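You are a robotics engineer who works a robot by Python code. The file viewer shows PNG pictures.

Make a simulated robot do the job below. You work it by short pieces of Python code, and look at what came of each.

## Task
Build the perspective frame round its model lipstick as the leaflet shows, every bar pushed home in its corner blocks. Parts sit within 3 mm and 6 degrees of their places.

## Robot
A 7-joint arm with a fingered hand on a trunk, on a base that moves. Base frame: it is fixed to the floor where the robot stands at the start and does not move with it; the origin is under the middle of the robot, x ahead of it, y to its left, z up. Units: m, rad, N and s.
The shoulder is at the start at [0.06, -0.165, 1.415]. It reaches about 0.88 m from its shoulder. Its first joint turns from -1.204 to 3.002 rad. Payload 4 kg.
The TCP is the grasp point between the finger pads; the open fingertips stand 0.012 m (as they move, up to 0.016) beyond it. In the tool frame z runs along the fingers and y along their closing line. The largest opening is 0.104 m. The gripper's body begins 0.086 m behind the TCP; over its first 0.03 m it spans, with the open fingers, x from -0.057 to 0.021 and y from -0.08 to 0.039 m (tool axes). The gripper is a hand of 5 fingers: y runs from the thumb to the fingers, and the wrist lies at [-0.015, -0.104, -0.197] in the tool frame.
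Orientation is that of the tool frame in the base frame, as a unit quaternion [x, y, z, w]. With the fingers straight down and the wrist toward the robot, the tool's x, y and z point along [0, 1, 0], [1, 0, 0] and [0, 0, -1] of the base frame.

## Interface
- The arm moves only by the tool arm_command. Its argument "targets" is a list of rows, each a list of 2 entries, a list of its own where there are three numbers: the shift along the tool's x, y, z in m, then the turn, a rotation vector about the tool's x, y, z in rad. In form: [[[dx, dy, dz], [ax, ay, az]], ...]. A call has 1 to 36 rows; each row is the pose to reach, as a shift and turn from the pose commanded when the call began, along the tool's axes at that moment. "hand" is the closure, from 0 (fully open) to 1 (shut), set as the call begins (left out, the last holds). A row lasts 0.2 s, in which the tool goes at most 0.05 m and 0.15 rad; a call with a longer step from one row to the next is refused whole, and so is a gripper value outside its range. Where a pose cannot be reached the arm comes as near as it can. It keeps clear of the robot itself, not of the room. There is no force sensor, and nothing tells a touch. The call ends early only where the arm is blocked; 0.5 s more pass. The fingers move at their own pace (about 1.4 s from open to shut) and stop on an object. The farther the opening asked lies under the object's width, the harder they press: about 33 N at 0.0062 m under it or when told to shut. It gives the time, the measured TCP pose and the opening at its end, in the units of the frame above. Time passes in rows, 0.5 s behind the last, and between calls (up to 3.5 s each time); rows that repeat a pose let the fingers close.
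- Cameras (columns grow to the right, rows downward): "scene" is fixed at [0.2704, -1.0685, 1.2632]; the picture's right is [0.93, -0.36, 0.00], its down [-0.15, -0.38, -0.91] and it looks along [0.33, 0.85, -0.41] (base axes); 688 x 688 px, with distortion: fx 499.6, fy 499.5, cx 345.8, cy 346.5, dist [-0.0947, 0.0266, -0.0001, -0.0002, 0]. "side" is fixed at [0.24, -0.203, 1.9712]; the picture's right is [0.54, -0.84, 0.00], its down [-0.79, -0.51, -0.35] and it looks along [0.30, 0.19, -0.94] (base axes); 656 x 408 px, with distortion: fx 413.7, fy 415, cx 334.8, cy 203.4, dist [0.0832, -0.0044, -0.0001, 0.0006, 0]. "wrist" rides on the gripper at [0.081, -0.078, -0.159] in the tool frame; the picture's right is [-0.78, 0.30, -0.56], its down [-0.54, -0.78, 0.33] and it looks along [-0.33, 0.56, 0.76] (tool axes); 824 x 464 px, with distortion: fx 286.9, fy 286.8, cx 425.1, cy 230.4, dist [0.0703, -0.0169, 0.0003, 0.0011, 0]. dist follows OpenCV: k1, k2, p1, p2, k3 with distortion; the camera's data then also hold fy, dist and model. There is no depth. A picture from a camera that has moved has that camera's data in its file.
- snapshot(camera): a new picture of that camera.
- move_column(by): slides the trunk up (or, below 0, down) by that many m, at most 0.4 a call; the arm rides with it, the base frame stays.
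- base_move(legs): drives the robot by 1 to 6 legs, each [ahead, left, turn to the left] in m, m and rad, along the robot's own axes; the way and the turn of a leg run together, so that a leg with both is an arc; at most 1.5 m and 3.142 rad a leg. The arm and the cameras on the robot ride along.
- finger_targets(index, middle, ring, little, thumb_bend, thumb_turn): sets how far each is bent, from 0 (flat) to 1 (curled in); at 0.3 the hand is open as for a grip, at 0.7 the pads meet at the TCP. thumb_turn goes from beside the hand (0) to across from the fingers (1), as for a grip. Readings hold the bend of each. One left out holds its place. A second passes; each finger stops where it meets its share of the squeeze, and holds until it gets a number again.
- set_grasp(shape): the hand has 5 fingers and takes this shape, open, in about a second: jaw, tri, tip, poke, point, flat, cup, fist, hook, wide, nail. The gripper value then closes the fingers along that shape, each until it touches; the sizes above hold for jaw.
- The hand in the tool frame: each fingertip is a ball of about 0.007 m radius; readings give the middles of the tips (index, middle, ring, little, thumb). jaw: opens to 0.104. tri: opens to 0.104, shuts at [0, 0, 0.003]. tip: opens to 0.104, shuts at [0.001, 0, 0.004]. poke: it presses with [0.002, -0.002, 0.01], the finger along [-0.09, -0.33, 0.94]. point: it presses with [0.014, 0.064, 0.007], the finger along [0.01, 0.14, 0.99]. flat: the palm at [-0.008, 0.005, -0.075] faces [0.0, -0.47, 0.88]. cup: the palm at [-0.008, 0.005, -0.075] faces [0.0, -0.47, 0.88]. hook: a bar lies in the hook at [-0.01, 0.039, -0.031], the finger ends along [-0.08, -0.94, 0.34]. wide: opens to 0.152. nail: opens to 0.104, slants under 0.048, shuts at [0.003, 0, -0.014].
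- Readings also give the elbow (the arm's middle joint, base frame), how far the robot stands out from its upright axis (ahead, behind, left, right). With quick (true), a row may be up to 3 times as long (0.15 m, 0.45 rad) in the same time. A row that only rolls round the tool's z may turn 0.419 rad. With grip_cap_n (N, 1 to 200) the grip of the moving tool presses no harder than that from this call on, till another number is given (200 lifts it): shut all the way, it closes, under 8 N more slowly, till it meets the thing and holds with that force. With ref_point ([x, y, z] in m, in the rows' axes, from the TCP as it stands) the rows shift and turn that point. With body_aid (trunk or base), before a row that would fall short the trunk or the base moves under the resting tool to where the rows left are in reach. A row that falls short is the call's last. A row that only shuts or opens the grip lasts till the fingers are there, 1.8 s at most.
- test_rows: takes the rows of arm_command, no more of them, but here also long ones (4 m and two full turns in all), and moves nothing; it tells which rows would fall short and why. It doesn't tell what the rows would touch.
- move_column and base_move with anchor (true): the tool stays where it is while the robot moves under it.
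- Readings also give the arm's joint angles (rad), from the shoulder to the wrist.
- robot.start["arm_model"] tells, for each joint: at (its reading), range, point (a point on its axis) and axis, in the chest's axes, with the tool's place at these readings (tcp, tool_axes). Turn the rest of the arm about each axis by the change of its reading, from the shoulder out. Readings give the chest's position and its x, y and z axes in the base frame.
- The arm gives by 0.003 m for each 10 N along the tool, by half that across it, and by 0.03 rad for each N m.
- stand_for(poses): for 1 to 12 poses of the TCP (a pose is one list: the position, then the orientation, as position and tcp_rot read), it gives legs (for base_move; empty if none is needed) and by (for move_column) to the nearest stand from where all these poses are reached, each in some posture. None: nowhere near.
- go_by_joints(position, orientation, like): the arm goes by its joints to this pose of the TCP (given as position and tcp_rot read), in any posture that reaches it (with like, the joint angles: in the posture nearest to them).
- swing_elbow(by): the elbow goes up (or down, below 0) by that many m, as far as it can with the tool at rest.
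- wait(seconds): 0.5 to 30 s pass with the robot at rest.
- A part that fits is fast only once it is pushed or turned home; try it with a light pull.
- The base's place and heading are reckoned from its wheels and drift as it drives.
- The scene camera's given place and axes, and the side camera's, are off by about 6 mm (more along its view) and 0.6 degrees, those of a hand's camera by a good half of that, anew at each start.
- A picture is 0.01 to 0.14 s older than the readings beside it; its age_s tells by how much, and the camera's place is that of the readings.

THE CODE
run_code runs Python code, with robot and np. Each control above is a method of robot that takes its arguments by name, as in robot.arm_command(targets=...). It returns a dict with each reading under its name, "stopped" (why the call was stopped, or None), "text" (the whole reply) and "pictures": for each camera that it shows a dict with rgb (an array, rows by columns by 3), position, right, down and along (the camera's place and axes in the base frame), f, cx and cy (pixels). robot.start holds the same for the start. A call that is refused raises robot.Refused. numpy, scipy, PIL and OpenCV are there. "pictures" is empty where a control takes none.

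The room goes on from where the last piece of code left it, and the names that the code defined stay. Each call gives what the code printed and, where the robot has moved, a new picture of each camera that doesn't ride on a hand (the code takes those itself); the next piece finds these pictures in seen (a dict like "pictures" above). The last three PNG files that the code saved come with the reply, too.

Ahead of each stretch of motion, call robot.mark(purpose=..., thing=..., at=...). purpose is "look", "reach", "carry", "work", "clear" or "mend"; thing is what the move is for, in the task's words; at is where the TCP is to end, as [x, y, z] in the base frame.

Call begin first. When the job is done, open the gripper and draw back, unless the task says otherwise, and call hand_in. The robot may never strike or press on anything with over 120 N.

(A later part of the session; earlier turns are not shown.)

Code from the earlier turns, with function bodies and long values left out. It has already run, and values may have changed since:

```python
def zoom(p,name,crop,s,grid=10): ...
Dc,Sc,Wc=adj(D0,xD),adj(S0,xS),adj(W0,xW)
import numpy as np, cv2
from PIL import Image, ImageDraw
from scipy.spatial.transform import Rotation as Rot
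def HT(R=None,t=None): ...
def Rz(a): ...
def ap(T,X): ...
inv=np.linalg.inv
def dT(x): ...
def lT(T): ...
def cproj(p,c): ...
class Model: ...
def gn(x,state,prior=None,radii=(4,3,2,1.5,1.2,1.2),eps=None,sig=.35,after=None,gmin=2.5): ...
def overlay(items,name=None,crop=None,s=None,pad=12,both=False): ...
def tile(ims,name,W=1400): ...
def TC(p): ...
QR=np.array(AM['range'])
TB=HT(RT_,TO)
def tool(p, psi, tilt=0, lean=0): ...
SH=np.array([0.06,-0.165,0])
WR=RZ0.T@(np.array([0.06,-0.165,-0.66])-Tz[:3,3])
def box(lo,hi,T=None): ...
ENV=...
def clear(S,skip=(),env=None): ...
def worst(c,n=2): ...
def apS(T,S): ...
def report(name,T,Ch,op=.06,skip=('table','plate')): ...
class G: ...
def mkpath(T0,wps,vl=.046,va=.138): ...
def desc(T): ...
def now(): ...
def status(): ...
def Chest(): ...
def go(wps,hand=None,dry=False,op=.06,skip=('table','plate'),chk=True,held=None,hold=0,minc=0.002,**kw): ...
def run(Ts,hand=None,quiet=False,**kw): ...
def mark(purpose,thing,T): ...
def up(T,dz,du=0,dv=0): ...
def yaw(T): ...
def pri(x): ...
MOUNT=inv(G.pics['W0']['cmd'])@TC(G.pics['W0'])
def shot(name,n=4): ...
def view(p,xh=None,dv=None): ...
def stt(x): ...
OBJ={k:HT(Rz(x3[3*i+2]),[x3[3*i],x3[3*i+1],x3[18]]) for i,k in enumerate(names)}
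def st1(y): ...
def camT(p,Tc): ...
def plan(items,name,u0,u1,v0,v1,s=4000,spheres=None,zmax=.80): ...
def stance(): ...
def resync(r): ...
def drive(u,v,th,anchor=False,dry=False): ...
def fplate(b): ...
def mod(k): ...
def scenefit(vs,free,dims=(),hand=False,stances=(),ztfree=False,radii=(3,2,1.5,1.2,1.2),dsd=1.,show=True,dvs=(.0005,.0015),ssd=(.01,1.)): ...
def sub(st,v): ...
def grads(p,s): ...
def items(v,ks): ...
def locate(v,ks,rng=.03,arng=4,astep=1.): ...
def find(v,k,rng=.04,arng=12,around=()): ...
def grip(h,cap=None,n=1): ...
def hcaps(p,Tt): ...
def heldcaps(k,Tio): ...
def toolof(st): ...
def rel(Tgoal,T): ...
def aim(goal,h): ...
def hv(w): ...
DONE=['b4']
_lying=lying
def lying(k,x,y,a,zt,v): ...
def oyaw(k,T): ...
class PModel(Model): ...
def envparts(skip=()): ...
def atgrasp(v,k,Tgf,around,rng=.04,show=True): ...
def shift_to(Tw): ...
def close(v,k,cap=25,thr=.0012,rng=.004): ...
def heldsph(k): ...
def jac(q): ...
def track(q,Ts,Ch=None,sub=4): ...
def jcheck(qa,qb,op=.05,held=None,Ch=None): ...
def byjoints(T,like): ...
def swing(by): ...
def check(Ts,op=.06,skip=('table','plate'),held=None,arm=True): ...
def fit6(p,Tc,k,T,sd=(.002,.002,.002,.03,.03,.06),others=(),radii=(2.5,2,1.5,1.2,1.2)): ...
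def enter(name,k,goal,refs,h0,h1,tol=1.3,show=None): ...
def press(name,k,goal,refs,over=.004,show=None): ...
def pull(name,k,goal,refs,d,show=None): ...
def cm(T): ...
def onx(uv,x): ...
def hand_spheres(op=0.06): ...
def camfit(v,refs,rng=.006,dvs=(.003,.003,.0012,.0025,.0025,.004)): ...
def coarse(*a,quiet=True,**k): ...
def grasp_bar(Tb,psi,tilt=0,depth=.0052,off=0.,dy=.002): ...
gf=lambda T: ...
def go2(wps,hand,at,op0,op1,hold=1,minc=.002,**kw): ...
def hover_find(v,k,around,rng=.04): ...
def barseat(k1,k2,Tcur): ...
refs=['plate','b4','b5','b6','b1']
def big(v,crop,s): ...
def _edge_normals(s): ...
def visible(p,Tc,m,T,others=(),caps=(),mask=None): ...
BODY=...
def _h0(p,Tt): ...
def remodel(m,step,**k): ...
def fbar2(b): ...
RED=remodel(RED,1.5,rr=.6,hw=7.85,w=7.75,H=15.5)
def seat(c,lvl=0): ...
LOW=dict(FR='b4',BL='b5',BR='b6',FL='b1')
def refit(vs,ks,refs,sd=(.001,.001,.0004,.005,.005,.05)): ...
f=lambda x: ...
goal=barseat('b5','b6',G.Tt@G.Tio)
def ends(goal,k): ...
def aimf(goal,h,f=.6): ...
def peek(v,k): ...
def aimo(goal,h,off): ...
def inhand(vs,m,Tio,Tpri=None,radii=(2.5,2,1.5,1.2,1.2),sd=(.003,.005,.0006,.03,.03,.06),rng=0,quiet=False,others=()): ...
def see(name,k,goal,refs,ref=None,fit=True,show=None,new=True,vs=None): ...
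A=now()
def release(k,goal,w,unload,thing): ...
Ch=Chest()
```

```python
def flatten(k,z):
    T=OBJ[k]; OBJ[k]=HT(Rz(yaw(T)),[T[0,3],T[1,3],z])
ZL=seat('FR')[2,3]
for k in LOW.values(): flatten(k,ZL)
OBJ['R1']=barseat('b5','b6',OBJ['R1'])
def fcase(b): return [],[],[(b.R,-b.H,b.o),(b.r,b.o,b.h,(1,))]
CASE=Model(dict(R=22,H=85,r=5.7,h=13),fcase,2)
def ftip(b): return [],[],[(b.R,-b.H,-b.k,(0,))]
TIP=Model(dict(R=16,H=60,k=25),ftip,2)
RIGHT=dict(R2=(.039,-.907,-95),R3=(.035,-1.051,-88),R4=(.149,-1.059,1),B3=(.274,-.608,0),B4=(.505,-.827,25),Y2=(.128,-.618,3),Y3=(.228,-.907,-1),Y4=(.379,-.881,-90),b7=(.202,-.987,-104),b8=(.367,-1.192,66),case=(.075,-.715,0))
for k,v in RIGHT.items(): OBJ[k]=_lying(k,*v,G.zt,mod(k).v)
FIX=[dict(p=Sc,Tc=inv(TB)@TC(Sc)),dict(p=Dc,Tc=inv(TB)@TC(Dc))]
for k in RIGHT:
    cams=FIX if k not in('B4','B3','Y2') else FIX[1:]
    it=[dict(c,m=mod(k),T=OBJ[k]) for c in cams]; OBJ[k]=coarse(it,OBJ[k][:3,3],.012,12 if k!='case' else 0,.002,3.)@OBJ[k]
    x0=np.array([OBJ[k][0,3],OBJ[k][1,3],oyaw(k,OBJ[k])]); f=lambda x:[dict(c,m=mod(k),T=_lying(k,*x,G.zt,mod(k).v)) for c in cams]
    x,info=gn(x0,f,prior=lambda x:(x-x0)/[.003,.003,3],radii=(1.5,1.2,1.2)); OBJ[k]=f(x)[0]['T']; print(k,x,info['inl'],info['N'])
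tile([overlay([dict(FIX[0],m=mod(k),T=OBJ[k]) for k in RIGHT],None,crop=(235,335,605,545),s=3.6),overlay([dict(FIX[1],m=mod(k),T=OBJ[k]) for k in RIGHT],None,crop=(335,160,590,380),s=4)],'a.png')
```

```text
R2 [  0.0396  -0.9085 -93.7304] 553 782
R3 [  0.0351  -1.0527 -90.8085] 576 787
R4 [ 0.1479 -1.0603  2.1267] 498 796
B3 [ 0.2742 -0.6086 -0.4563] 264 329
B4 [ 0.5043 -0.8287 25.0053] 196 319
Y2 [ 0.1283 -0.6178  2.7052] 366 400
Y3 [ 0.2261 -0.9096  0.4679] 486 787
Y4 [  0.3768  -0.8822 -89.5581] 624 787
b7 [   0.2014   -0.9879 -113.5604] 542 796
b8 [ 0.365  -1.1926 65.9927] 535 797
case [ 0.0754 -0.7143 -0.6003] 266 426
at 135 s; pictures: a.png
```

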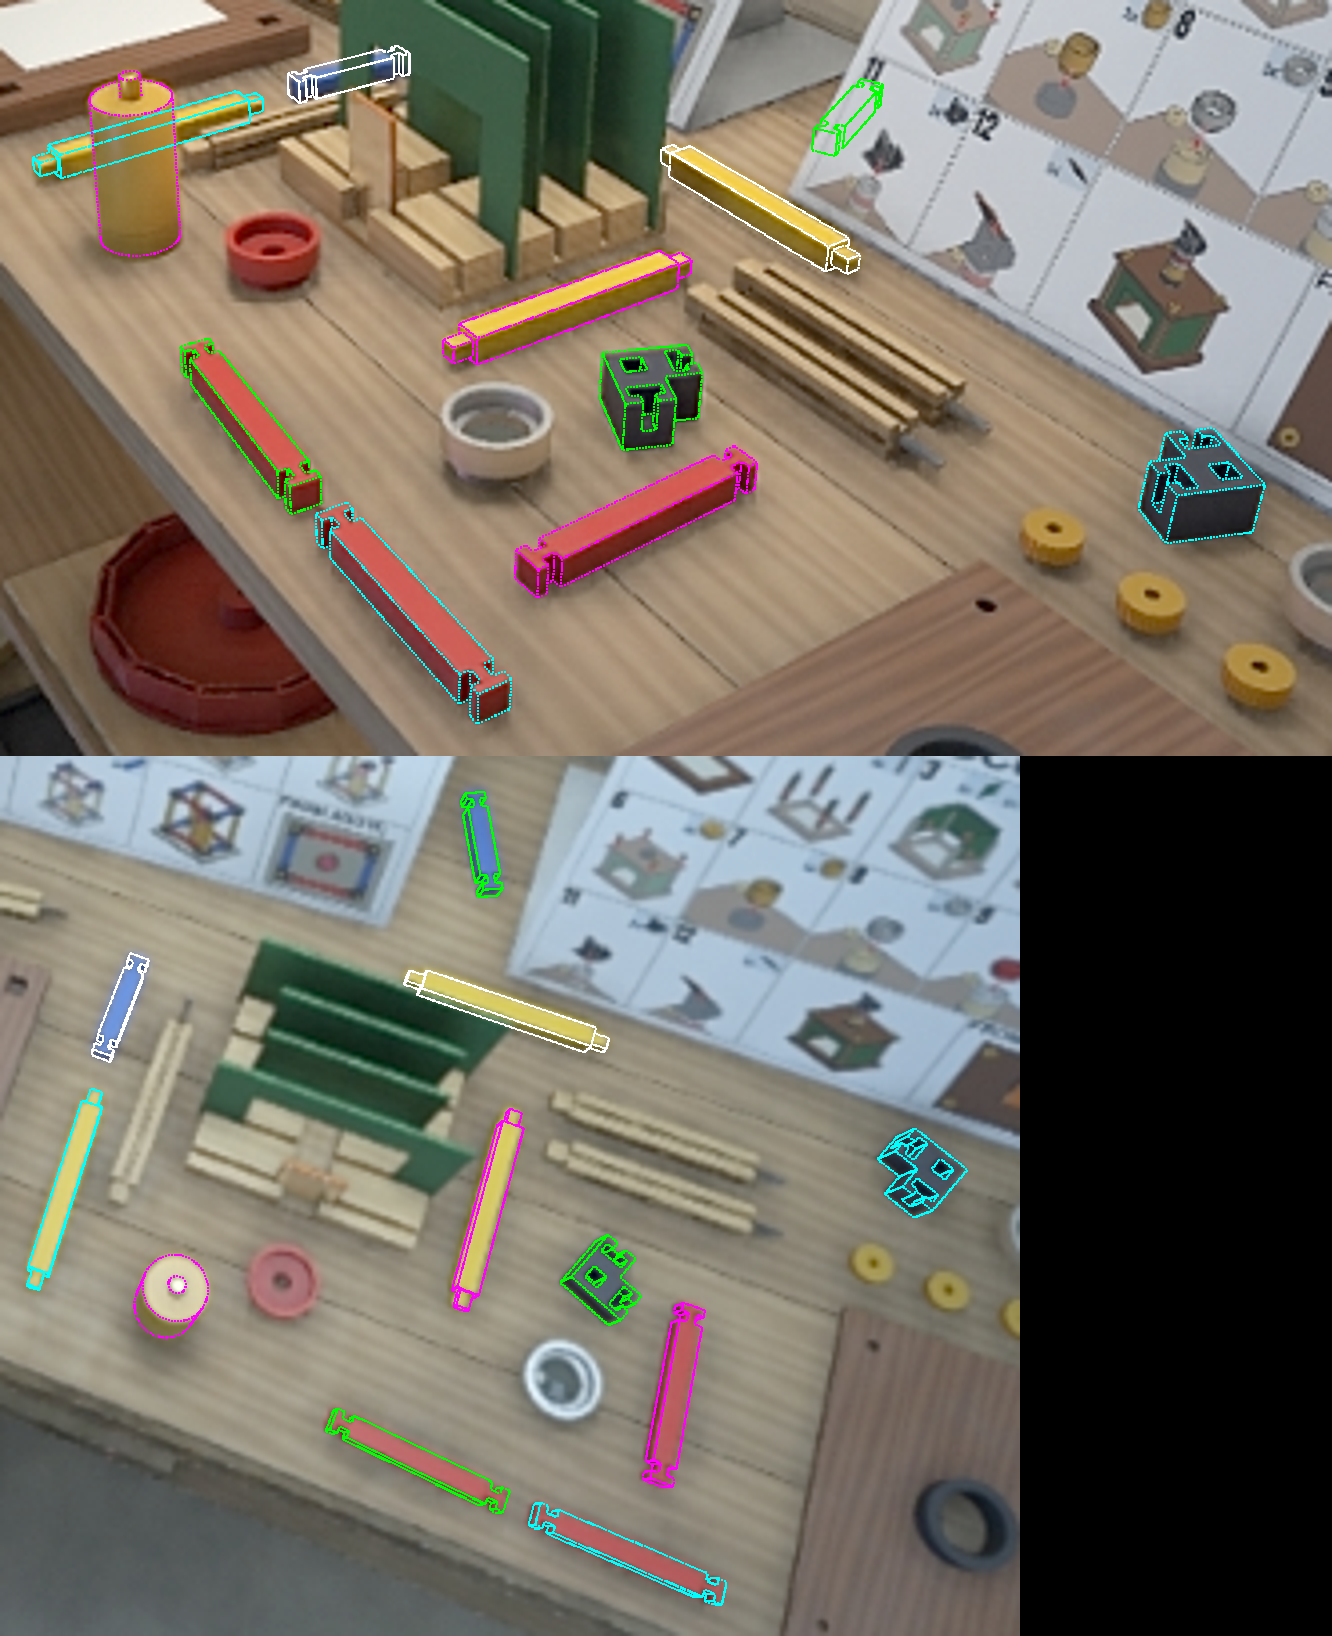

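```python
ENV['case']=box([-.023,-.023,-.085],[.023,.023,.014],OBJ['case']); envparts(['R1'])
ENV['redring']=box([.12,-.815,.76],[.17,-.76,.78]); ENV['lens']=box([.1,-1.01,.76],[.16,-.955,.782])
G.off0=np.array([0,0,-.001]); gf=lambda T:grasp_bar(T,0,6,dy=.002)
Tg=gf(OBJ['R2']); print(desc(Tg)); mark('reach','red bar',Tg); N=now()
wp=[(up(N,.06,-.003),.025,.7),(tool([.22,-.5,.905],-3,0),.12,1),(tool([.08,-.76,.915],-4,5),.06,1),(cm(up(Tg,.08,.003,.02)),.03,.8),(cm(up(Tg,.055)),0,.5)]
Ts=go(wp,op=.034,dry=True)
```

```text
[ 0.0416 -0.9083  0.7739] psi -3.7 tilt 6.0 lean -0.0
  rows 26 hand [('o_b6', 0.024), ('o_b6y', 0.031), ('o_b5y', 0.036)] arm [('leaf1', 0.13)] marg -0.86 D 0.31..0.597 q2max 0.91 q6max 0.71 qend [-1.7  0.5  0.2  1.   0.9  0.7  0.9]
  test: every row is in reach
fingertips at the last pose, as now bent (base frame): [[0.484, -0.376, 0.823], [0.486, -0.393, 0.825], [0.46, -0.406, 0.893], [0.462, -0.417, 0.899], [0.441, -0.391, 0.825]]
at 135 s; pictures: scene, side
```

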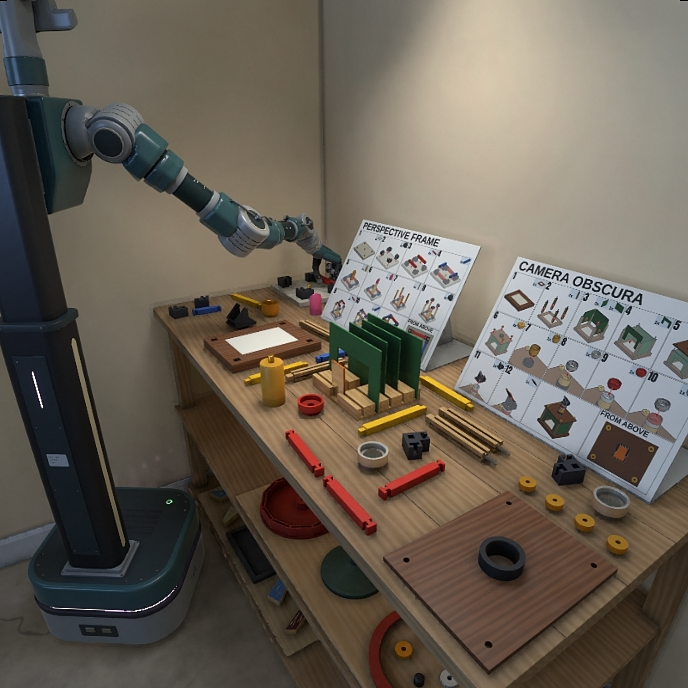

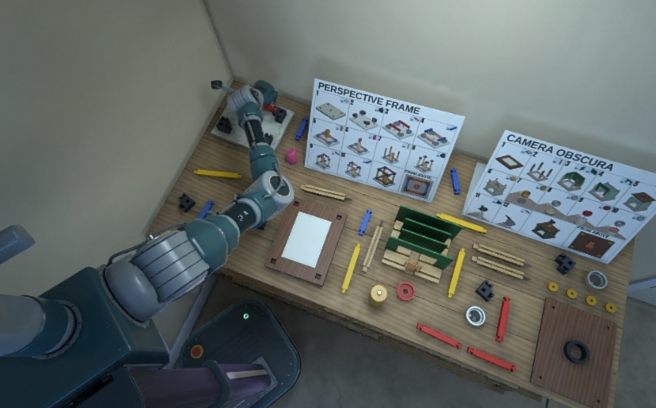

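```python
def track(q,Ts,Ch=None,k=.0,zone=.6):
    Ch=Chest() if Ch is None else Ch; out=[]; q=np.array(q,float)
    for T in Ts:
        Tc=inv(Ch)@T
        for i in range(25):
            Tn,J=jac(q); e=np.r_[Tc[:3,3]-Tn[:3,3],Rot.from_matrix(Tc[:3,:3]@Tn[:3,:3].T).as_rotvec()]
            if abs(e).max()<3e-4: break
            dq=J.T@np.linalg.solve(J@J.T+1e-5*np.eye(6),e)
            m=np.where(dq>0,QR[:,1]-q,q-QR[:,0]); w=np.clip(m/zone,.01,1)**2; w[3]=1
            dq=w*(J.T@np.linalg.solve((J*w)@J.T+1e-6*np.eye(6),e)); q=q+dq*min(1,.04/(abs(dq).max()+1e-9))
        out.append(q.copy())
    return np.array(out)
for zone in(.3,.6,1.):
    Q=track(G.q,Ts,zone=zone); print(zone); print(np.round(Q[[8,11,14,17,20,-1]],2)); Qb=track(Q[-1],Ts[::-1][:-8],zone=zone); print('back',np.round(Qb[-1],2))
```

```text
0.3
[[-0.83  0.68  0.74  2.11  0.43 -1.19  1.05]
 [-1.06  0.31  0.98  2.29  0.53 -1.08  0.75]
 [-1.1  -0.07  1.24  2.25  0.84 -0.97  0.21]
 [-1.11 -0.22  1.47  2.02  1.2  -0.95 -0.31]
 [-1.11 -0.18  1.58  1.66  1.45 -0.96 -0.73]
 [-1.05  0.06  1.65  1.01  1.64 -0.99 -1.23]]
back [-0.33  0.26  0.91  2.11  0.26 -1.41  0.42]
0.6
[[-0.8   0.65  0.74  2.11  0.42 -1.2   1.01]
 [-0.96  0.24  1.02  2.29  0.53 -1.15  0.63]
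 [-1.02 -0.09  1.3   2.25  0.84 -1.04  0.14]
 [-1.04 -0.22  1.53  2.02  1.18 -1.02 -0.34]
 [-1.05 -0.18  1.65  1.66  1.4  -1.03 -0.74]
 [-1.01  0.06  1.71  1.01  1.57 -1.03 -1.23]]
back [-0.28  0.22  0.94  2.11  0.23 -1.43  0.35]
1.0
[[-0.7   0.57  0.76  2.11  0.4  -1.25  0.89]
 [-0.84  0.18  1.06  2.29  0.53 -1.21  0.5 ]
 [-0.92 -0.12  1.36  2.25  0.83 -1.12  0.06]
 [-0.95 -0.22  1.61  2.02  1.15 -1.1  -0.38]
 [-0.96 -0.17  1.75  1.66  1.33 -1.11 -0.76]
 [-0.96  0.07  1.81  1.01  1.48 -1.09 -1.23]]
back [-0.17  0.14  1.    2.11  0.18 -1.46  0.21]
at 135 s; pictures: none, as the robot has not moved
```

```python
go(wp,op=.034)
it=hover_find('h7','R2',['R3','Y3','b7','case','R4']); overlay(camfit('h7',['R2','R3','Y3','b7','case','R4']),'a.png',s=1.6)
```

```text
rows 26 hand [('o_b6', 0.024), ('o_b6y', 0.031), ('o_b5y', 0.036)] arm [('leaf1', 0.13)] marg 0.11 D 0.31..0.597 q2max 0.91 q6max -0.94 qend [-1.   0.1  1.7  1.   1.6 -1.  -1.2]
t140.9 [ 0.0412 -0.9116  0.8281] psi -4.0 tilt 5.6 lean 0.0 | err mm [-0.3 -3.3 -1.8] deg [ 0.39  0.02 -0.23] | w 0.0349 q [-0.9   0.09  1.92  1.01  1.36 -1.15 -1.24] elb [-0.19 -0.6   1.06] zc 1.265 
   coarse [ 0.0003 -0.0004  0.4   ] score 0.65
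   R2 moved [-0.05 -0.73  0.  ] [0.   0.   0.03] inl 253 281 tool-cmd [-5.  -4.  -2.3]
at 141 s; pictures: scene, side, a.png
```

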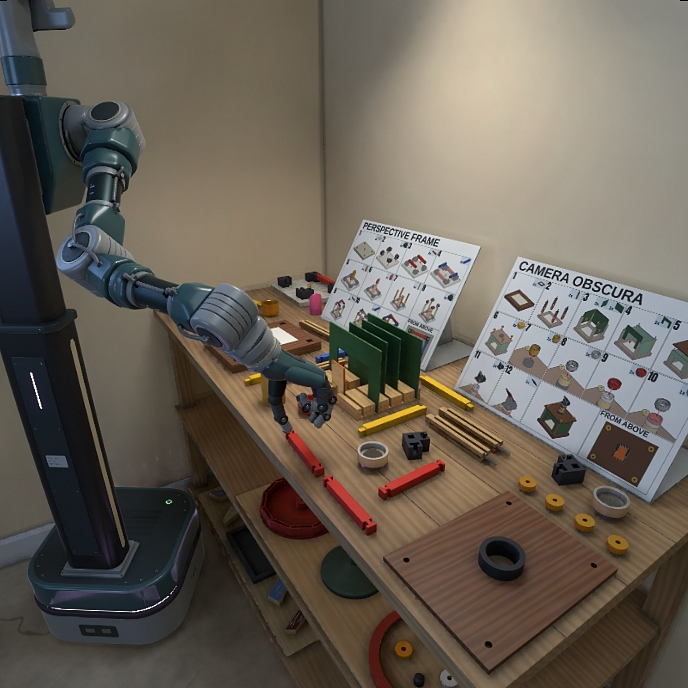

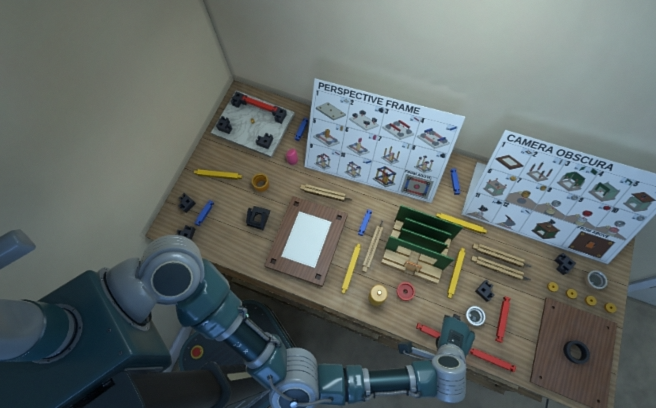

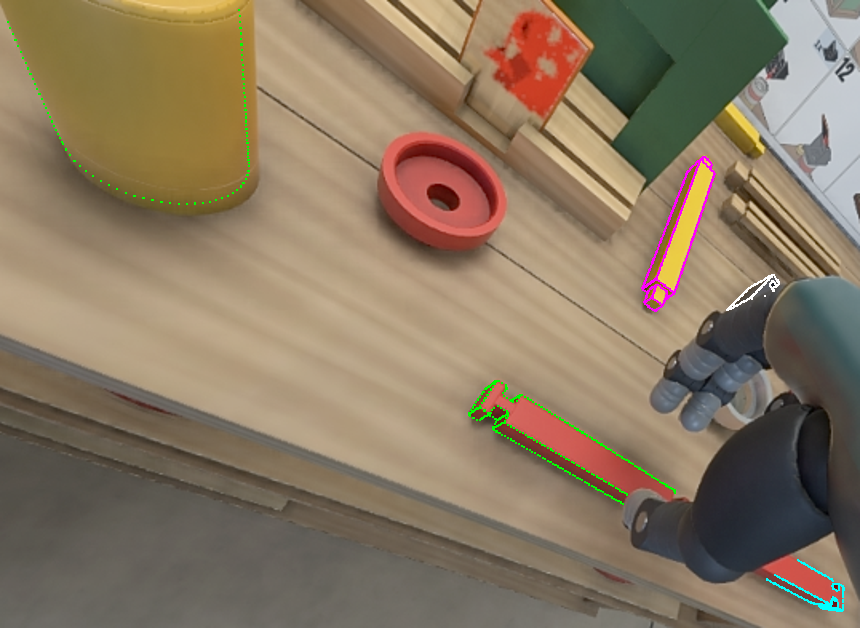

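```python
def close(v,k,w,thr=.0015,rng=.004,sd=None):
    d=lT(inv(G.Tt)@G.Tg); corr=np.linalg.norm(d[:3])>thr or np.linalg.norm(d[3:])>.02
    if corr: go([(shift_to(G.Tg),0,.2)],chk=False,quiet=True)
    run([now()]*1,hand=hv(w),quiet=True); p=shot(v); G.Tpri=inv(G.Tg if corr else G.Tt)@OBJ[k]; G.sd=sd or (.003,.005,.001,.04,.015,.06)
    G.Tio,it=inhand(v,mod(k),G.Tpri,G.Tpri,sd=G.sd,rng=rng); print('  w',G.r['gripper_width']); return it
def atgrasp(v,k,Tgf,around=(),rng=.04,show=None):
    p=shot(v); T0_=OBJ[k].copy(); Tt,Tc=view(p); D=HT(None,G.off0*[1,1,0]+(now()[:3,3]-Tt[:3,3])*[1,1,0]); Tt,Tc=D@Tt,D@Tc
    if around:
        try: Tc=camfit(v,list(around),rng=.008)[0]['Tc']; Tt=Tc@inv(MOUNT@dT(G.xh))
        except Exception as e: print('  no refs')
    it=[dict(p=p,Tc=Tc,m=mod(k),T=OBJ[k],caps=hcaps(p,Tt),mask=BODY)]; T=coarse(it,OBJ[k][:3,3],rng,9,.002,3.)@OBJ[k]
    f=lambda x:[dict(it[0],T=HT(None,[x[0],x[1],x[3]])@HT(None,T[:3,3])@HT(Rz(x[2]))@HT(None,-T[:3,3])@T)]
    x,info=gn(np.zeros(4),f,prior=lambda x:x/[.003,.003,3,.0007],radii=(2,1.5,1.2,1.2)); T=f(x)[0]['T']; dz=HT(None,[0,0,-x[3]]); OBJ[k]=dz@T; G.Tt=dz@Tt; G.Tg=Tgf(OBJ[k]); d=lT(inv(G.Tt)@G.Tg)
    print('  moved',*rel(T0_,OBJ[k]),'%d/%d'%(info['inl'],info['N']),'tool-cmd',rel(now(),G.Tt)[0],'to go (tool)',np.round(d[:3]*1000,1),np.round(np.degrees(d[3:]),1))
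    if show: overlay(f(x),show,s=3,pad=25,both=True)
    return np.linalg.norm(d[:3])<.005 and info['inl']>.6*info['N']
G.off0=np.array([-.0047,-.003,-.0015]); Tg=gf(OBJ['R2'])
envparts(['R2']); go([(cm(up(Tg,.03)),.005,.4),(cm(Tg),0,.22)],op=.034,hold=1)
if atgrasp('g7','R2',gf,['Y3','R3'],rng=.035): it=close('g7c','R2',.0062); overlay(it,'a.png',s=3,both=True)
```

```text
rows 6 hand [('lens', 0.036), ('o_R3', 0.051), ('o_Y3', 0.059)] arm [('case', 0.17)] marg 0.27 D 0.60..0.614 q2max 0.13 q6max -1.07 qend [-0.8  0.1  1.9  0.9  1.4 -1.1 -1.4]
t142.3 [ 0.0461 -0.9098  0.7745] psi -3.8 tilt 5.6 lean -0.1 | err mm [-0.2 -3.8 -0.9] deg [ 0.37 -0.13 -0.09] | w 0.0349 q [-0.84  0.15  1.9   0.84  1.38 -1.07 -1.38] elb [-0.16 -0.6   1.05] zc 1.265 
  moved [-0.15 -0.29 -0.  ] [0.   0.   0.08] 212/237 tool-cmd [-4.23 -4.16 -3.46] to go (tool) [ 0.6 -0.7 -2. ] [ 0.  -0.4  0. ]
  inhand ['g7c'] d mm [-1.5  1.7 -0.6] deg [ 1.9 -0.2 10.4] sd [0.1  0.36 0.61] [0.42 0.38 0.26] 194 182 0.091
  w 0.0113
at 144 s; pictures: scene, side, a.png
```

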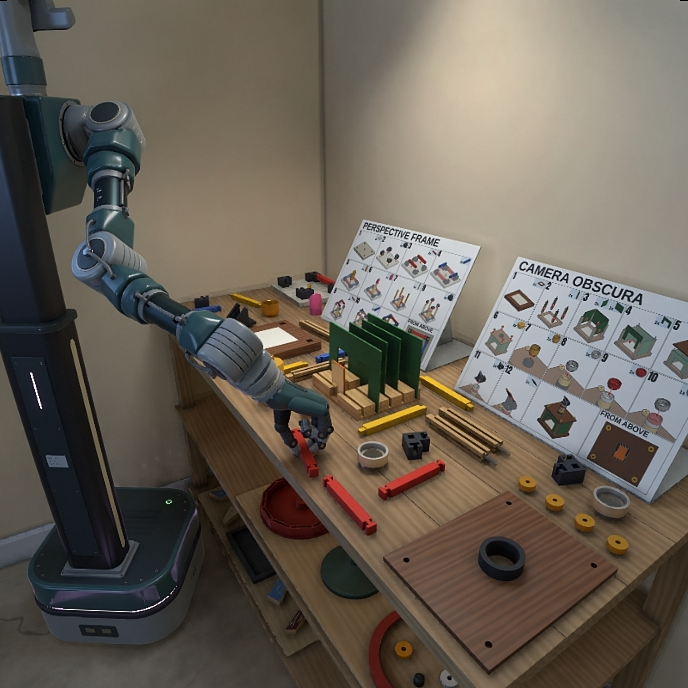

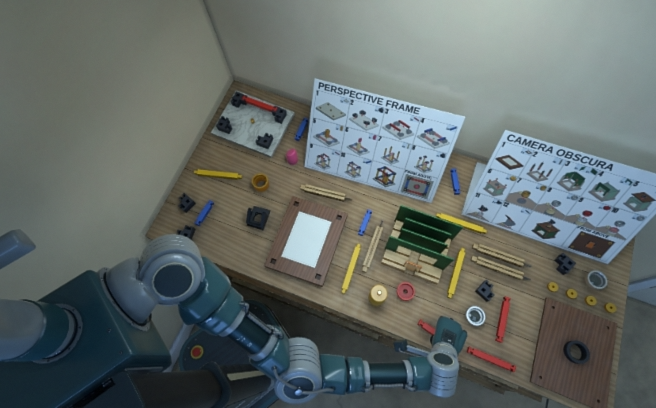

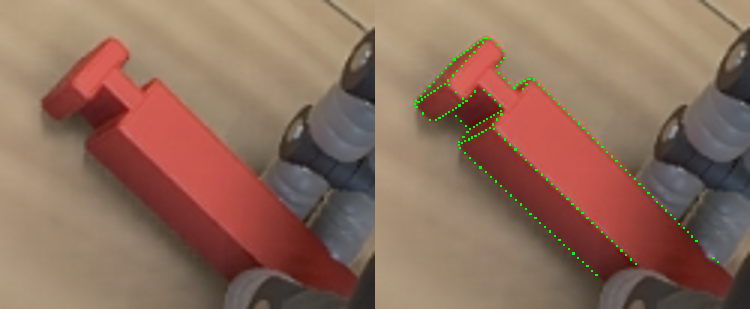

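```python
goal=barseat('b4','b1',OBJ['R2']); G.off0=np.array([-.0007,-.0018,-.0012]); Tp=cm(goal@inv(G.Tpri)); print(desc(Tp)); mark('carry','red bar',Tp); N=now()
wp=[(up(N,.08,.003,.01),.04,.8),(tool([.10,-.76,.92],-4,5),.06,1),(tool([.24,-.5,.905],-3,5),.12,1),(up(Tp,.06,-.02,-.03),.03,1),(up(Tp,.032),.008,.35),(up(Tp,.023),0,.15)]
go(wp,op=.016,held=heldsph('R'),hold=1)
G.ref=[0,0,-.0155]; refs=['plate','b4','b5','b6','b1','R1']; p=shot('u1')
sc=[]
for T in(G.Tio,G.Tpri):
    T2,_=inhand('u1',RED,T,G.Tpri,sd=(.003,.005,.001,.05,.02,.2),rng=.003); sc.append((G.ih['inl'],T2))
G.Tio=max(sc,key=lambda s:s[0])[1]; G.sd=(.003,.005,.001,.05,.015,.2)
see('u1','R2',goal,refs,new=False,show='a.png'); print(G.r['fingertips'])
```

```text
[ 0.4124 -0.1373  0.8026] psi -1.8 tilt 6.0 lean -0.0
  rows 27 hand [('o_b1', 0.008), ('o_b4y', 0.009), ('o_b1y', 0.012)] arm [('wallL', 0.083)] marg 0.21 D 0.31..0.603 q2max 0.10 q6max -1.08 qend [ 0.4  0.1  0.5  1.5 -0.5 -1.3  0.4]
t150.4 [ 0.4096 -0.1382  0.8259] psi -1.7 tilt 5.6 lean -0.0 | err mm [-2.8 -0.9  0.3] deg [ 0.38 -0.01  0.15] | w 0.0101 q [ 0.26  0.25  0.37  1.52 -0.32 -1.38  0.59] elb [ 0.05 -0.31  0.95] zc 1.265 
  inhand ['u1'] d mm [-1.   1.2  0.6] deg [ 1.4 -0.2  2.3] sd [0.11 0.35 0.66] [0.57 0.46 0.27] 190 155 0.15
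  inhand ['u1'] d mm [-1.   1.2  0.6] deg [ 1.4 -0.2  2.3] sd [0.11 0.35 0.66] [0.57 0.46 0.27] 190 155 0.15
  u1 part-goal [-0.92 -0.71 22.37] [ 0.54  1.25 -2.24] | tool-cmd [-2.49 -1.67 -1.34] | inhand [-1.   1.2  0.6] [ 1.4 -0.1  2.3] 154/205
    ends near [ 1.4 -0.8 22.9] far [-3.2 -0.6 21.9]
[[0.0081, 0.011, 0.0042], [-0.0075, 0.0095, 0.0032], [-0.0255, -0.0043, -0.0659], [-0.0369, -0.0065, -0.0702], [0.0003, -0.0137, 0.0033]]
at 150 s; pictures: scene, side, a.png
```

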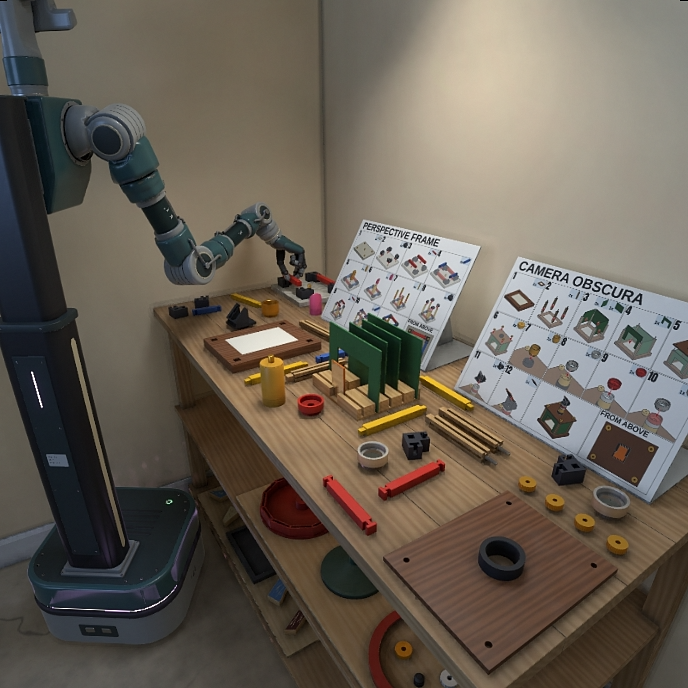

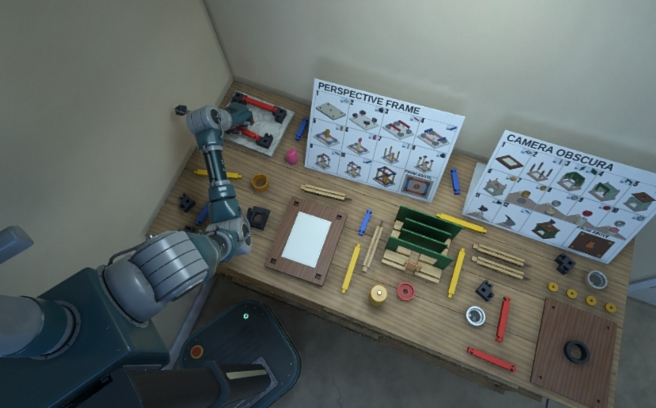

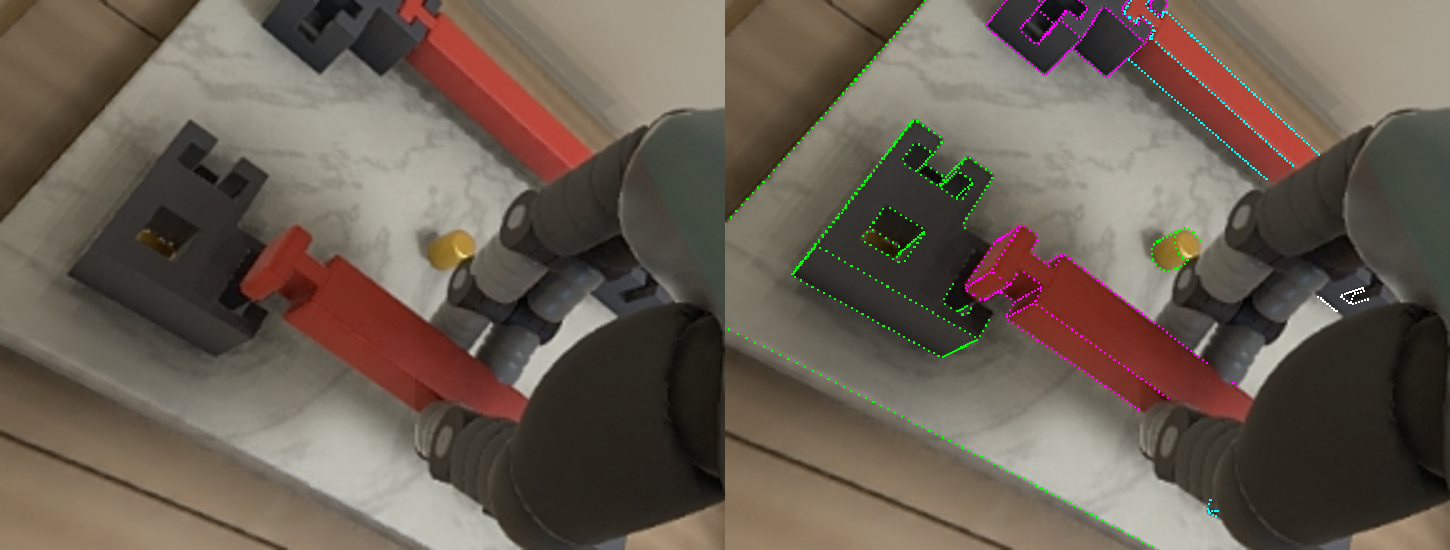

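```python
def endsv(goal,k):
    e=mod(k).par()['e']/1000-.003; T=G.Tt@G.Tio; s=np.sign(G.Tio[0,0])
    return np.array([(ap(T,[x*e,0,-.0155])-ap(goal,[x*e,0,-.0155]))*1000 for x in(s,-s)])
def insert_bar(n,k,goal,refs,thing,over=.0045,w=.034,offs=None,show=None):
    mark('work',thing,goal@inv(G.Tio)); offs=[G.tc.copy()] if offs is None else offs
    for i in range(3):
        go([(aimo(goal,.019,np.mean(offs,0)),0,.15)],chk=False,hold=1,quiet=True); see(n+'a%d'%i,k,goal,refs); offs.append(G.tc.copy())
        if abs(G.off[1][2])<1.3 and np.hypot(*G.off[0][:2])<2.: break
    else: print('  not aligned'); return False
    o=np.mean(offs+[offs[-1]],0); A=aimo(goal,.0186,o)
    run([A]+[up(A,-d) for d in(.0005,.0015,.003,.0045,.006,.007)],quiet=True); see(n+'b',k,goal,refs,show=show); E=endsv(goal,k)
    if E[:,2].max()>13.6 or abs(E[:,:2]).max()>1.6 or G.tc[2]-o[2]>1.8: print('  NOT entered'); status(); return False
    return push_bar(n,k,goal,refs,thing,over,w,o)
def push_bar(n,k,goal,refs,thing,over=.0045,w=.034,o=None):
    A=now(); d=G.off[0][2]/1000+over; m=int(np.ceil(d/.0026)); sd=G.sd; G.sd=(.003,.005,.003,.08,.02,.2)
    run([up(A,-d*x) for x in np.linspace(0,1,m+1)[1:]],quiet=True); see(n+'c',k,goal,refs); E=endsv(goal,k)
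    if E[:,2].max()>1.0: print('  NOT home'); status(); return False
    release(k,up(goal,-.0003),w,over-.0008,thing); return True
refit(['u1'],['b1'],refs); flatten('b1',ZL); goal=barseat('b4','b1',G.Tt@G.Tio)
insert_bar('u2','R2',goal,refs,'red bar',offs=[G.tc.copy(),np.array([-1.2,-1.8,-1.2])])
```

```text
b1 [ 0.14  0.04 -0.06] [-0.12  0.12 -0.26] sd [0.05 0.12 0.24] 0.11 275 318
  u2a0 part-goal [ 0.81  1.3  18.63] [-0.36 -0.02  0.02] | tool-cmd [-1.12 -0.33 -1.51] | inhand [-1.   1.3  0.8] [1.3 0.1 2.1] 157/205
    ends near [ 0.8  1.3 18.3] far [ 0.8  1.3 19. ]
  u2b part-goal [ 1.07 -0.39 11.99] [-0.25 -0.    0.22] | tool-cmd [-0.33 -1.33 -1.22] | inhand [-1.   1.2  0.6] [1.6 0.1 1.9] 153/198
    ends near [ 0.8 -0.4 11.7] far [ 1.3 -0.4 12.3]
  u2c part-goal [ 0.74  0.14 -1.38] [0.16 0.88 0.15] | tool-cmd [-0.59 -0.62  1.99] | inhand [-1.3  1.4  0.7] [2.4 0.1 1.8] 102/124
    ends near [ 0.6  0.1 -1.2] far [ 0.9  0.1 -1.5]
at 156 s; pictures: scene, side
```

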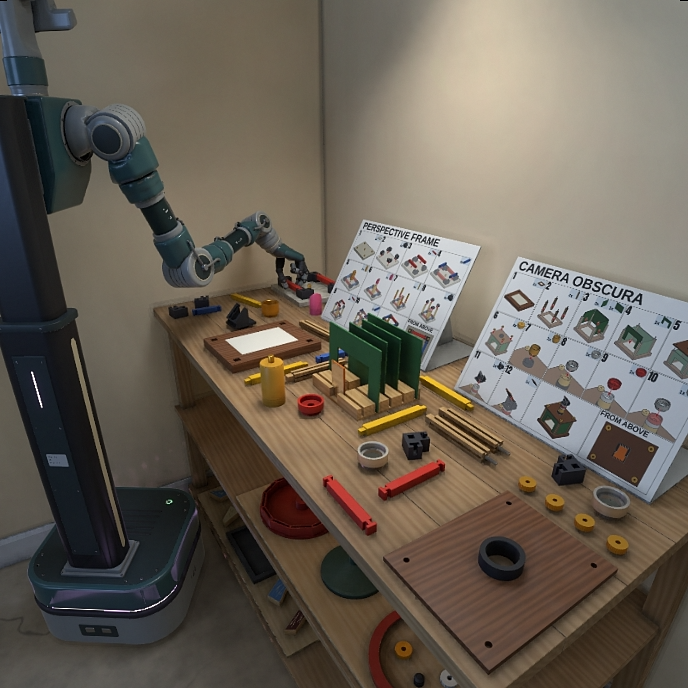

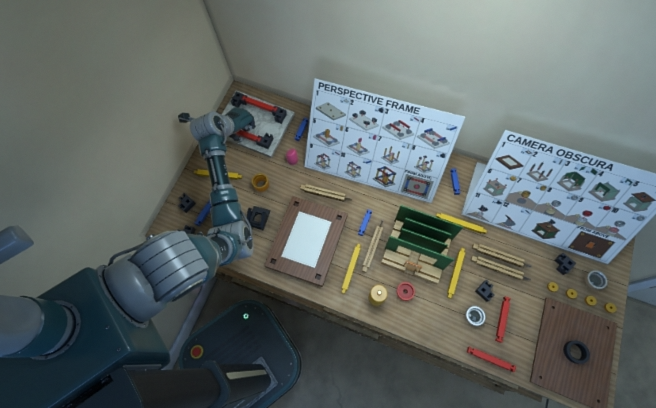

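```python
envparts(['R2','B2']); ENV['leaf1base']=box([.39,-.78,.76],[.58,-.352,.764])
G.off0=np.array([-.001,-.0012,-.001]); gf=lambda T:grasp_bar(T,-90,-13,dy=.0015)
Tg=gf(OBJ['B2']); print(desc(Tg)); N=now()
wp=[(up(N,.055),.025,.7),(cm(up(Tg,.085,-.02,.025)),.03,1),(cm(up(Tg,.06)),0,.6)]
Ts=go(wp,op=.034,dry=True)
Q=track(G.q,Ts); print(np.round(Q[::3],2))
Ts2=mkpath(Ts[-1],[(cm(Tg),0,.3)]); print(worst(clear(apS(Tg,hand_spheres(.031)),('table',)),4), np.round(track(Q[-1],Ts2)[-1],2), np.linalg.norm(ap(inv(Chest())@Tg,WR)-SH))
zoom(G.pics['p1h'],'a.png',(200,340,480,464),4,0)
```

```text
[ 0.5077 -0.3016  0.7736] psi -89.5 tilt -13.0 lean 0.0
  rows 16 hand [('leaf1', 0.01), ('wallL', 0.026), ('o_b1', 0.035)] arm [('wallL', 0.089)] marg 0.38 D 0.49..0.602 q2max 0.36 q6max -1.33 qend [ 0.6  0.4  0.8  1.  -0.9 -1.6  1.8]
  test: every row is in reach
fingertips at the last pose, as now bent (base frame): [[0.794, 0.293, 0.832], [0.778, 0.288, 0.828], [0.741, 0.308, 0.889], [0.729, 0.308, 0.892], [0.776, 0.336, 0.832]]
[[ 0.25  0.25  0.36  1.51 -0.32 -1.33  0.59]
 [ 0.3   0.24  0.42  1.56 -0.44 -1.46  0.74]
 [ 0.37  0.21  0.5   1.48 -0.63 -1.51  1.04]
 [ 0.47  0.22  0.6   1.34 -0.78 -1.58  1.35]
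 [ 0.58  0.27  0.71  1.16 -0.88 -1.63  1.66]
 [ 0.62  0.36  0.77  0.98 -0.87 -1.56  1.79]]
[('leaf1base', 0.014), ('leaf1', 0.015), ('plate', 0.017), ('o_b6y', 0.022)] [ 0.62  0.39  0.77  0.76 -0.87 -1.42  1.93] 0.6275543032597781
at 156 s; pictures: scene, side, a.png
```

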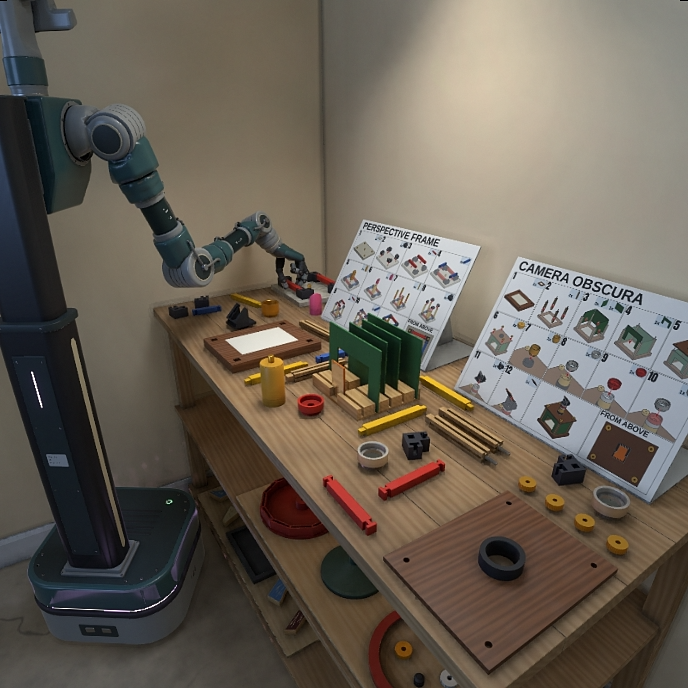

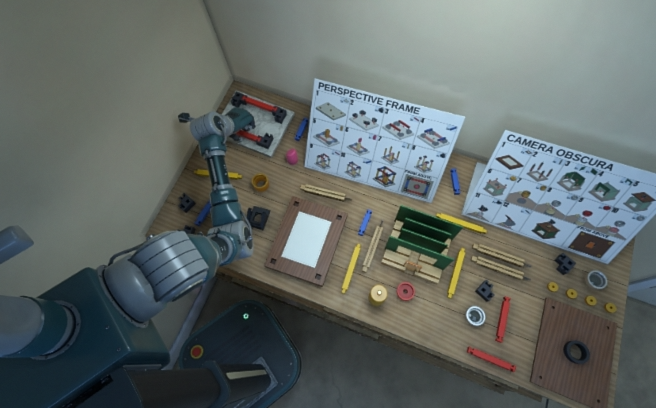

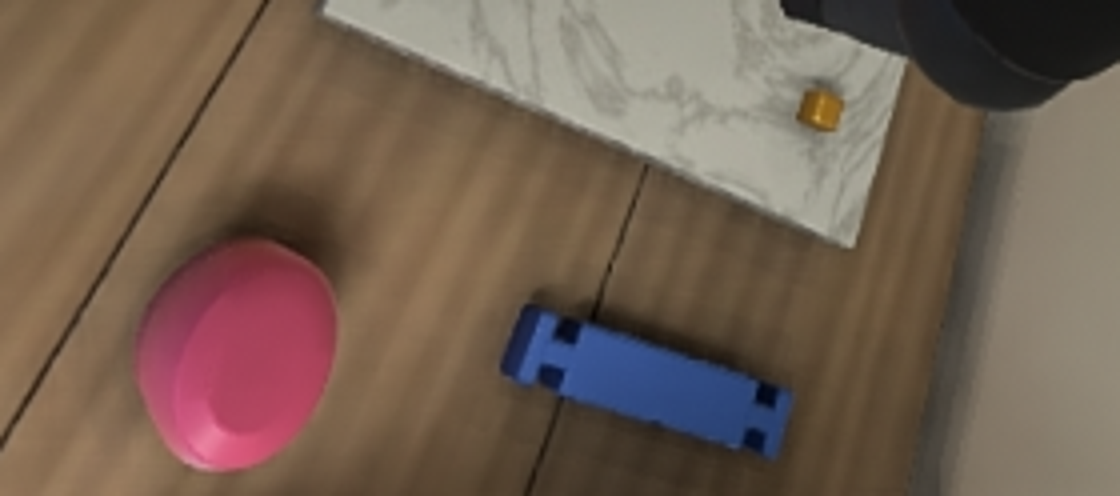

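```python
def lines(v,segs,crop,s):
    p=G.pics[v]; Tc=view(p)[1]; im=zoom(p,'z.png',crop,s,0); d=ImageDraw.Draw(im)
    for a,b in segs:
        X=np.linspace(a,b,60); c=ap(inv(Tc),X); u=(cproj(p,c[c[:,2]>.03])-crop[:2]+.5)*s
        for x,y in u: d.rectangle([x-1,y-1,x+1,y+1],fill=(255,0,0))
    return im
segs=[([.387,-.359,.761],[.536,-.349,1.021]),([.387,-.359,.761],[.415,-.779,.762]),([.536,-.349,1.021],[.562,-.769,1.024]),([.62,.019,.76],[.62,.019,1.1]),([.387,-.359,.761],[.58,-.346,.761])]
tile([lines('h3',segs,(480,0,824,260),2),lines('t1',segs,(0,0,824,464),.9),lines('r2',segs,(400,264,600,464),2.5)],'a.png',1500)
```

```text
at 156 s; pictures: z.png, a.png
```

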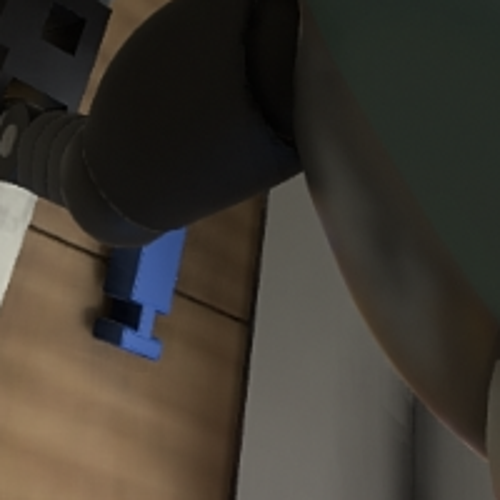

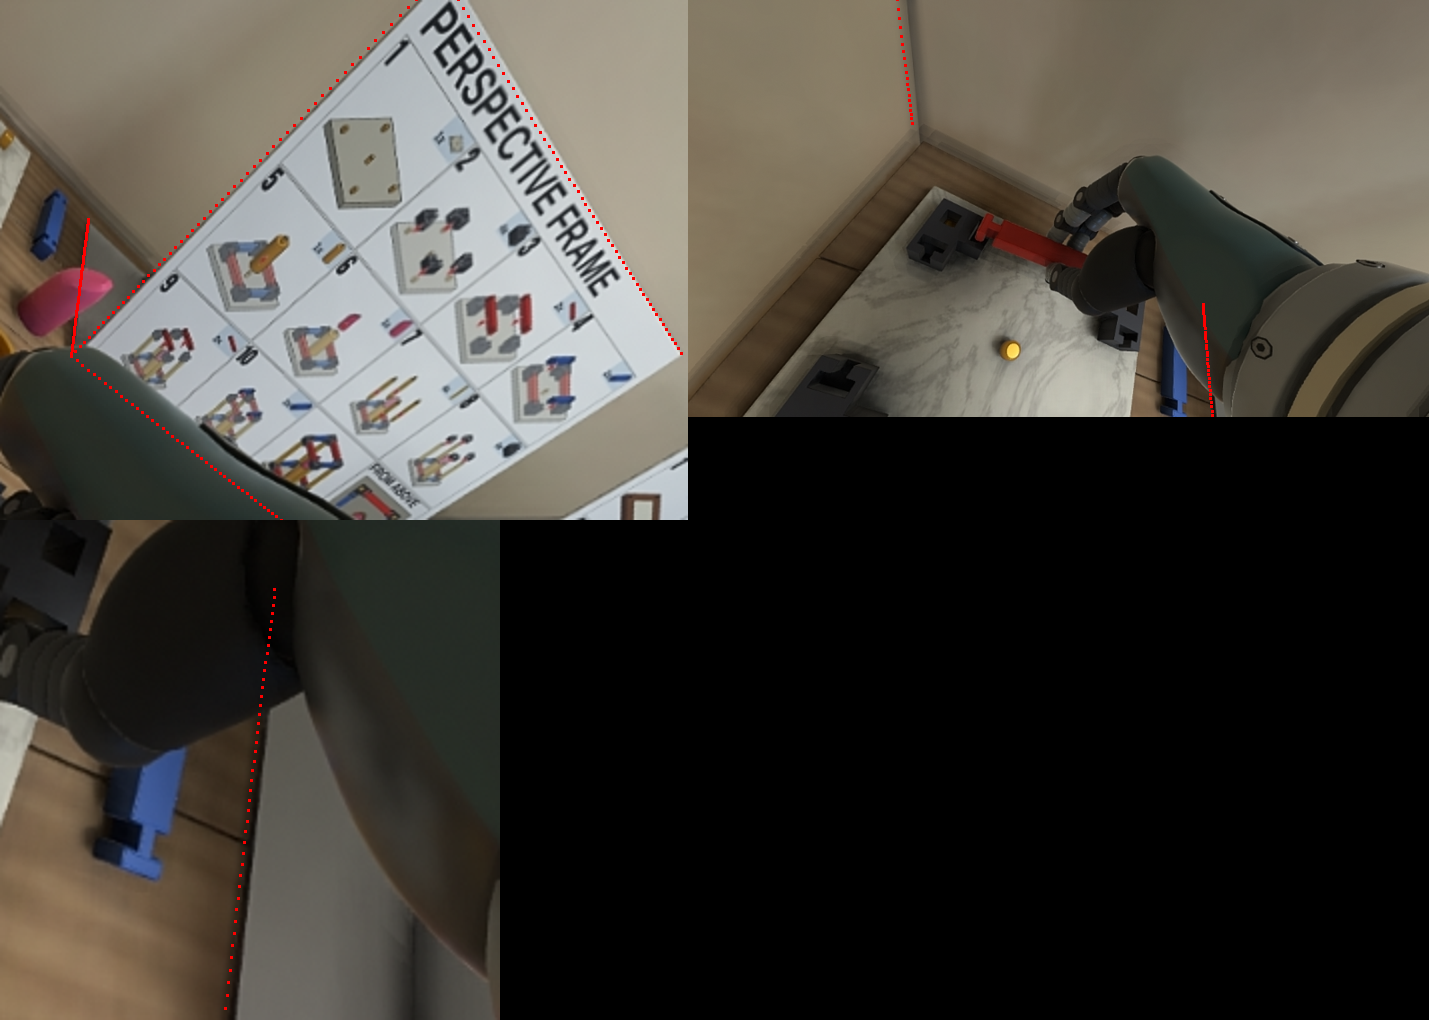

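```python
def lines(v,segs,crop,s):
    p=G.pics[v]; Tc=view(p)[1]; im=Image.fromarray(p['rgb']).crop(crop); im=im.resize((int(im.width*s),int(im.height*s)),Image.BICUBIC); d=ImageDraw.Draw(im)
    for a,b in segs:
        X=np.linspace(a,b,60); c=ap(inv(Tc),X); u=(cproj(p,c[c[:,2]>.03])-crop[:2]+.5)*s
        for x,y in u: d.rectangle([x-1,y-1,x+1,y+1],fill=(255,0,0))
    return im
ENV['wallL']=box([-3,.015,0],[1,1,3])
mark('reach','blue bar',Tg); wp=[(up(N,.055),.025,.7),(cm(up(Tg,.085,-.02,.032)),.03,1),(cm(up(Tg,.055,0,.004)),0,.5)]
go(wp,op=.034)
it=hover_find('h8','B2',['plate','b6','R1','b5'])
G.off0=(G.off0+np.array([-.001,-.0012,-.001]))/2; Tg=gf(OBJ['B2'])
go([(cm(up(Tg,.03)),.005,.4),(cm(Tg),0,.22)],op=.034,hold=1)
if atgrasp('g8','B2',gf,['plate','b6','R1'],rng=.035,show='b.png'): it=close('g8c','B2',.0062); overlay(it,'a.png',s=3,both=True)
```

```text
rows 17 hand [('leaf1', 0.015), ('wallL', 0.022), ('o_b6y', 0.035)] arm [('wallL', 0.085)] marg 0.38 D 0.49..0.605 q2max 0.36 q6max -1.33 qend [ 0.6  0.4  0.8  1.  -0.9 -1.5  1.8]
t159.5 [ 0.5087 -0.2974  0.8294] psi -89.4 tilt -13.0 lean 0.3 | err mm [ 0.  -1.  -0.2] deg [0.28 0.01 0.09] | w 0.0350 q [ 0.62  0.36  0.75  0.96 -0.86 -1.56  1.81] elb [ 0.13 -0.26  1.02] zc 1.265 
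   coarse [-0.0004  0.0003 -0.6   ] score 0.61
   B2 moved [-0.13  0.   -0.  ] [ 0.    0.   -0.05] inl 147 173 tool-cmd [-0.2 -2.  -1.1]
  rows 6 hand [('leaf1', 0.012), ('leaf1base', 0.015), ('o_b6y', 0.021)] arm [('leaf1', 0.103)] marg 0.48 D 0.61..0.627 q2max 0.39 q6max -1.43 qend [ 0.6  0.4  0.8  0.8 -0.9 -1.4  1.9]
t160.9 [ 0.5075 -0.3005  0.7743] psi -89.3 tilt -13.1 lean 0.1 | err mm [-0.7 -0.5 -0.4] deg [ 0.14 -0.09  0.24] | w 0.0347 q [ 0.61  0.39  0.75  0.77 -0.85 -1.42  1.93] elb [ 0.13 -0.26  1.02] zc 1.265 
  moved [ 0.12  0.2  -0.  ] [0.  0.  0.1] 133/177 tool-cmd [-0.23 -1.57 -1.89] to go (tool) [-0.1 -0.1 -0.9] [-0.1 -0.1  0.1]
  inhand ['g8c'] d mm [ 0.5  0.8 -0.7] deg [ 3.7 -0.1 -1.7] sd [0.2  0.36 0.76] [0.62 0.62 0.4 ] 137 116 0.226
  w 0.0092
at 162 s; pictures: scene, side, b.png, a.png
```

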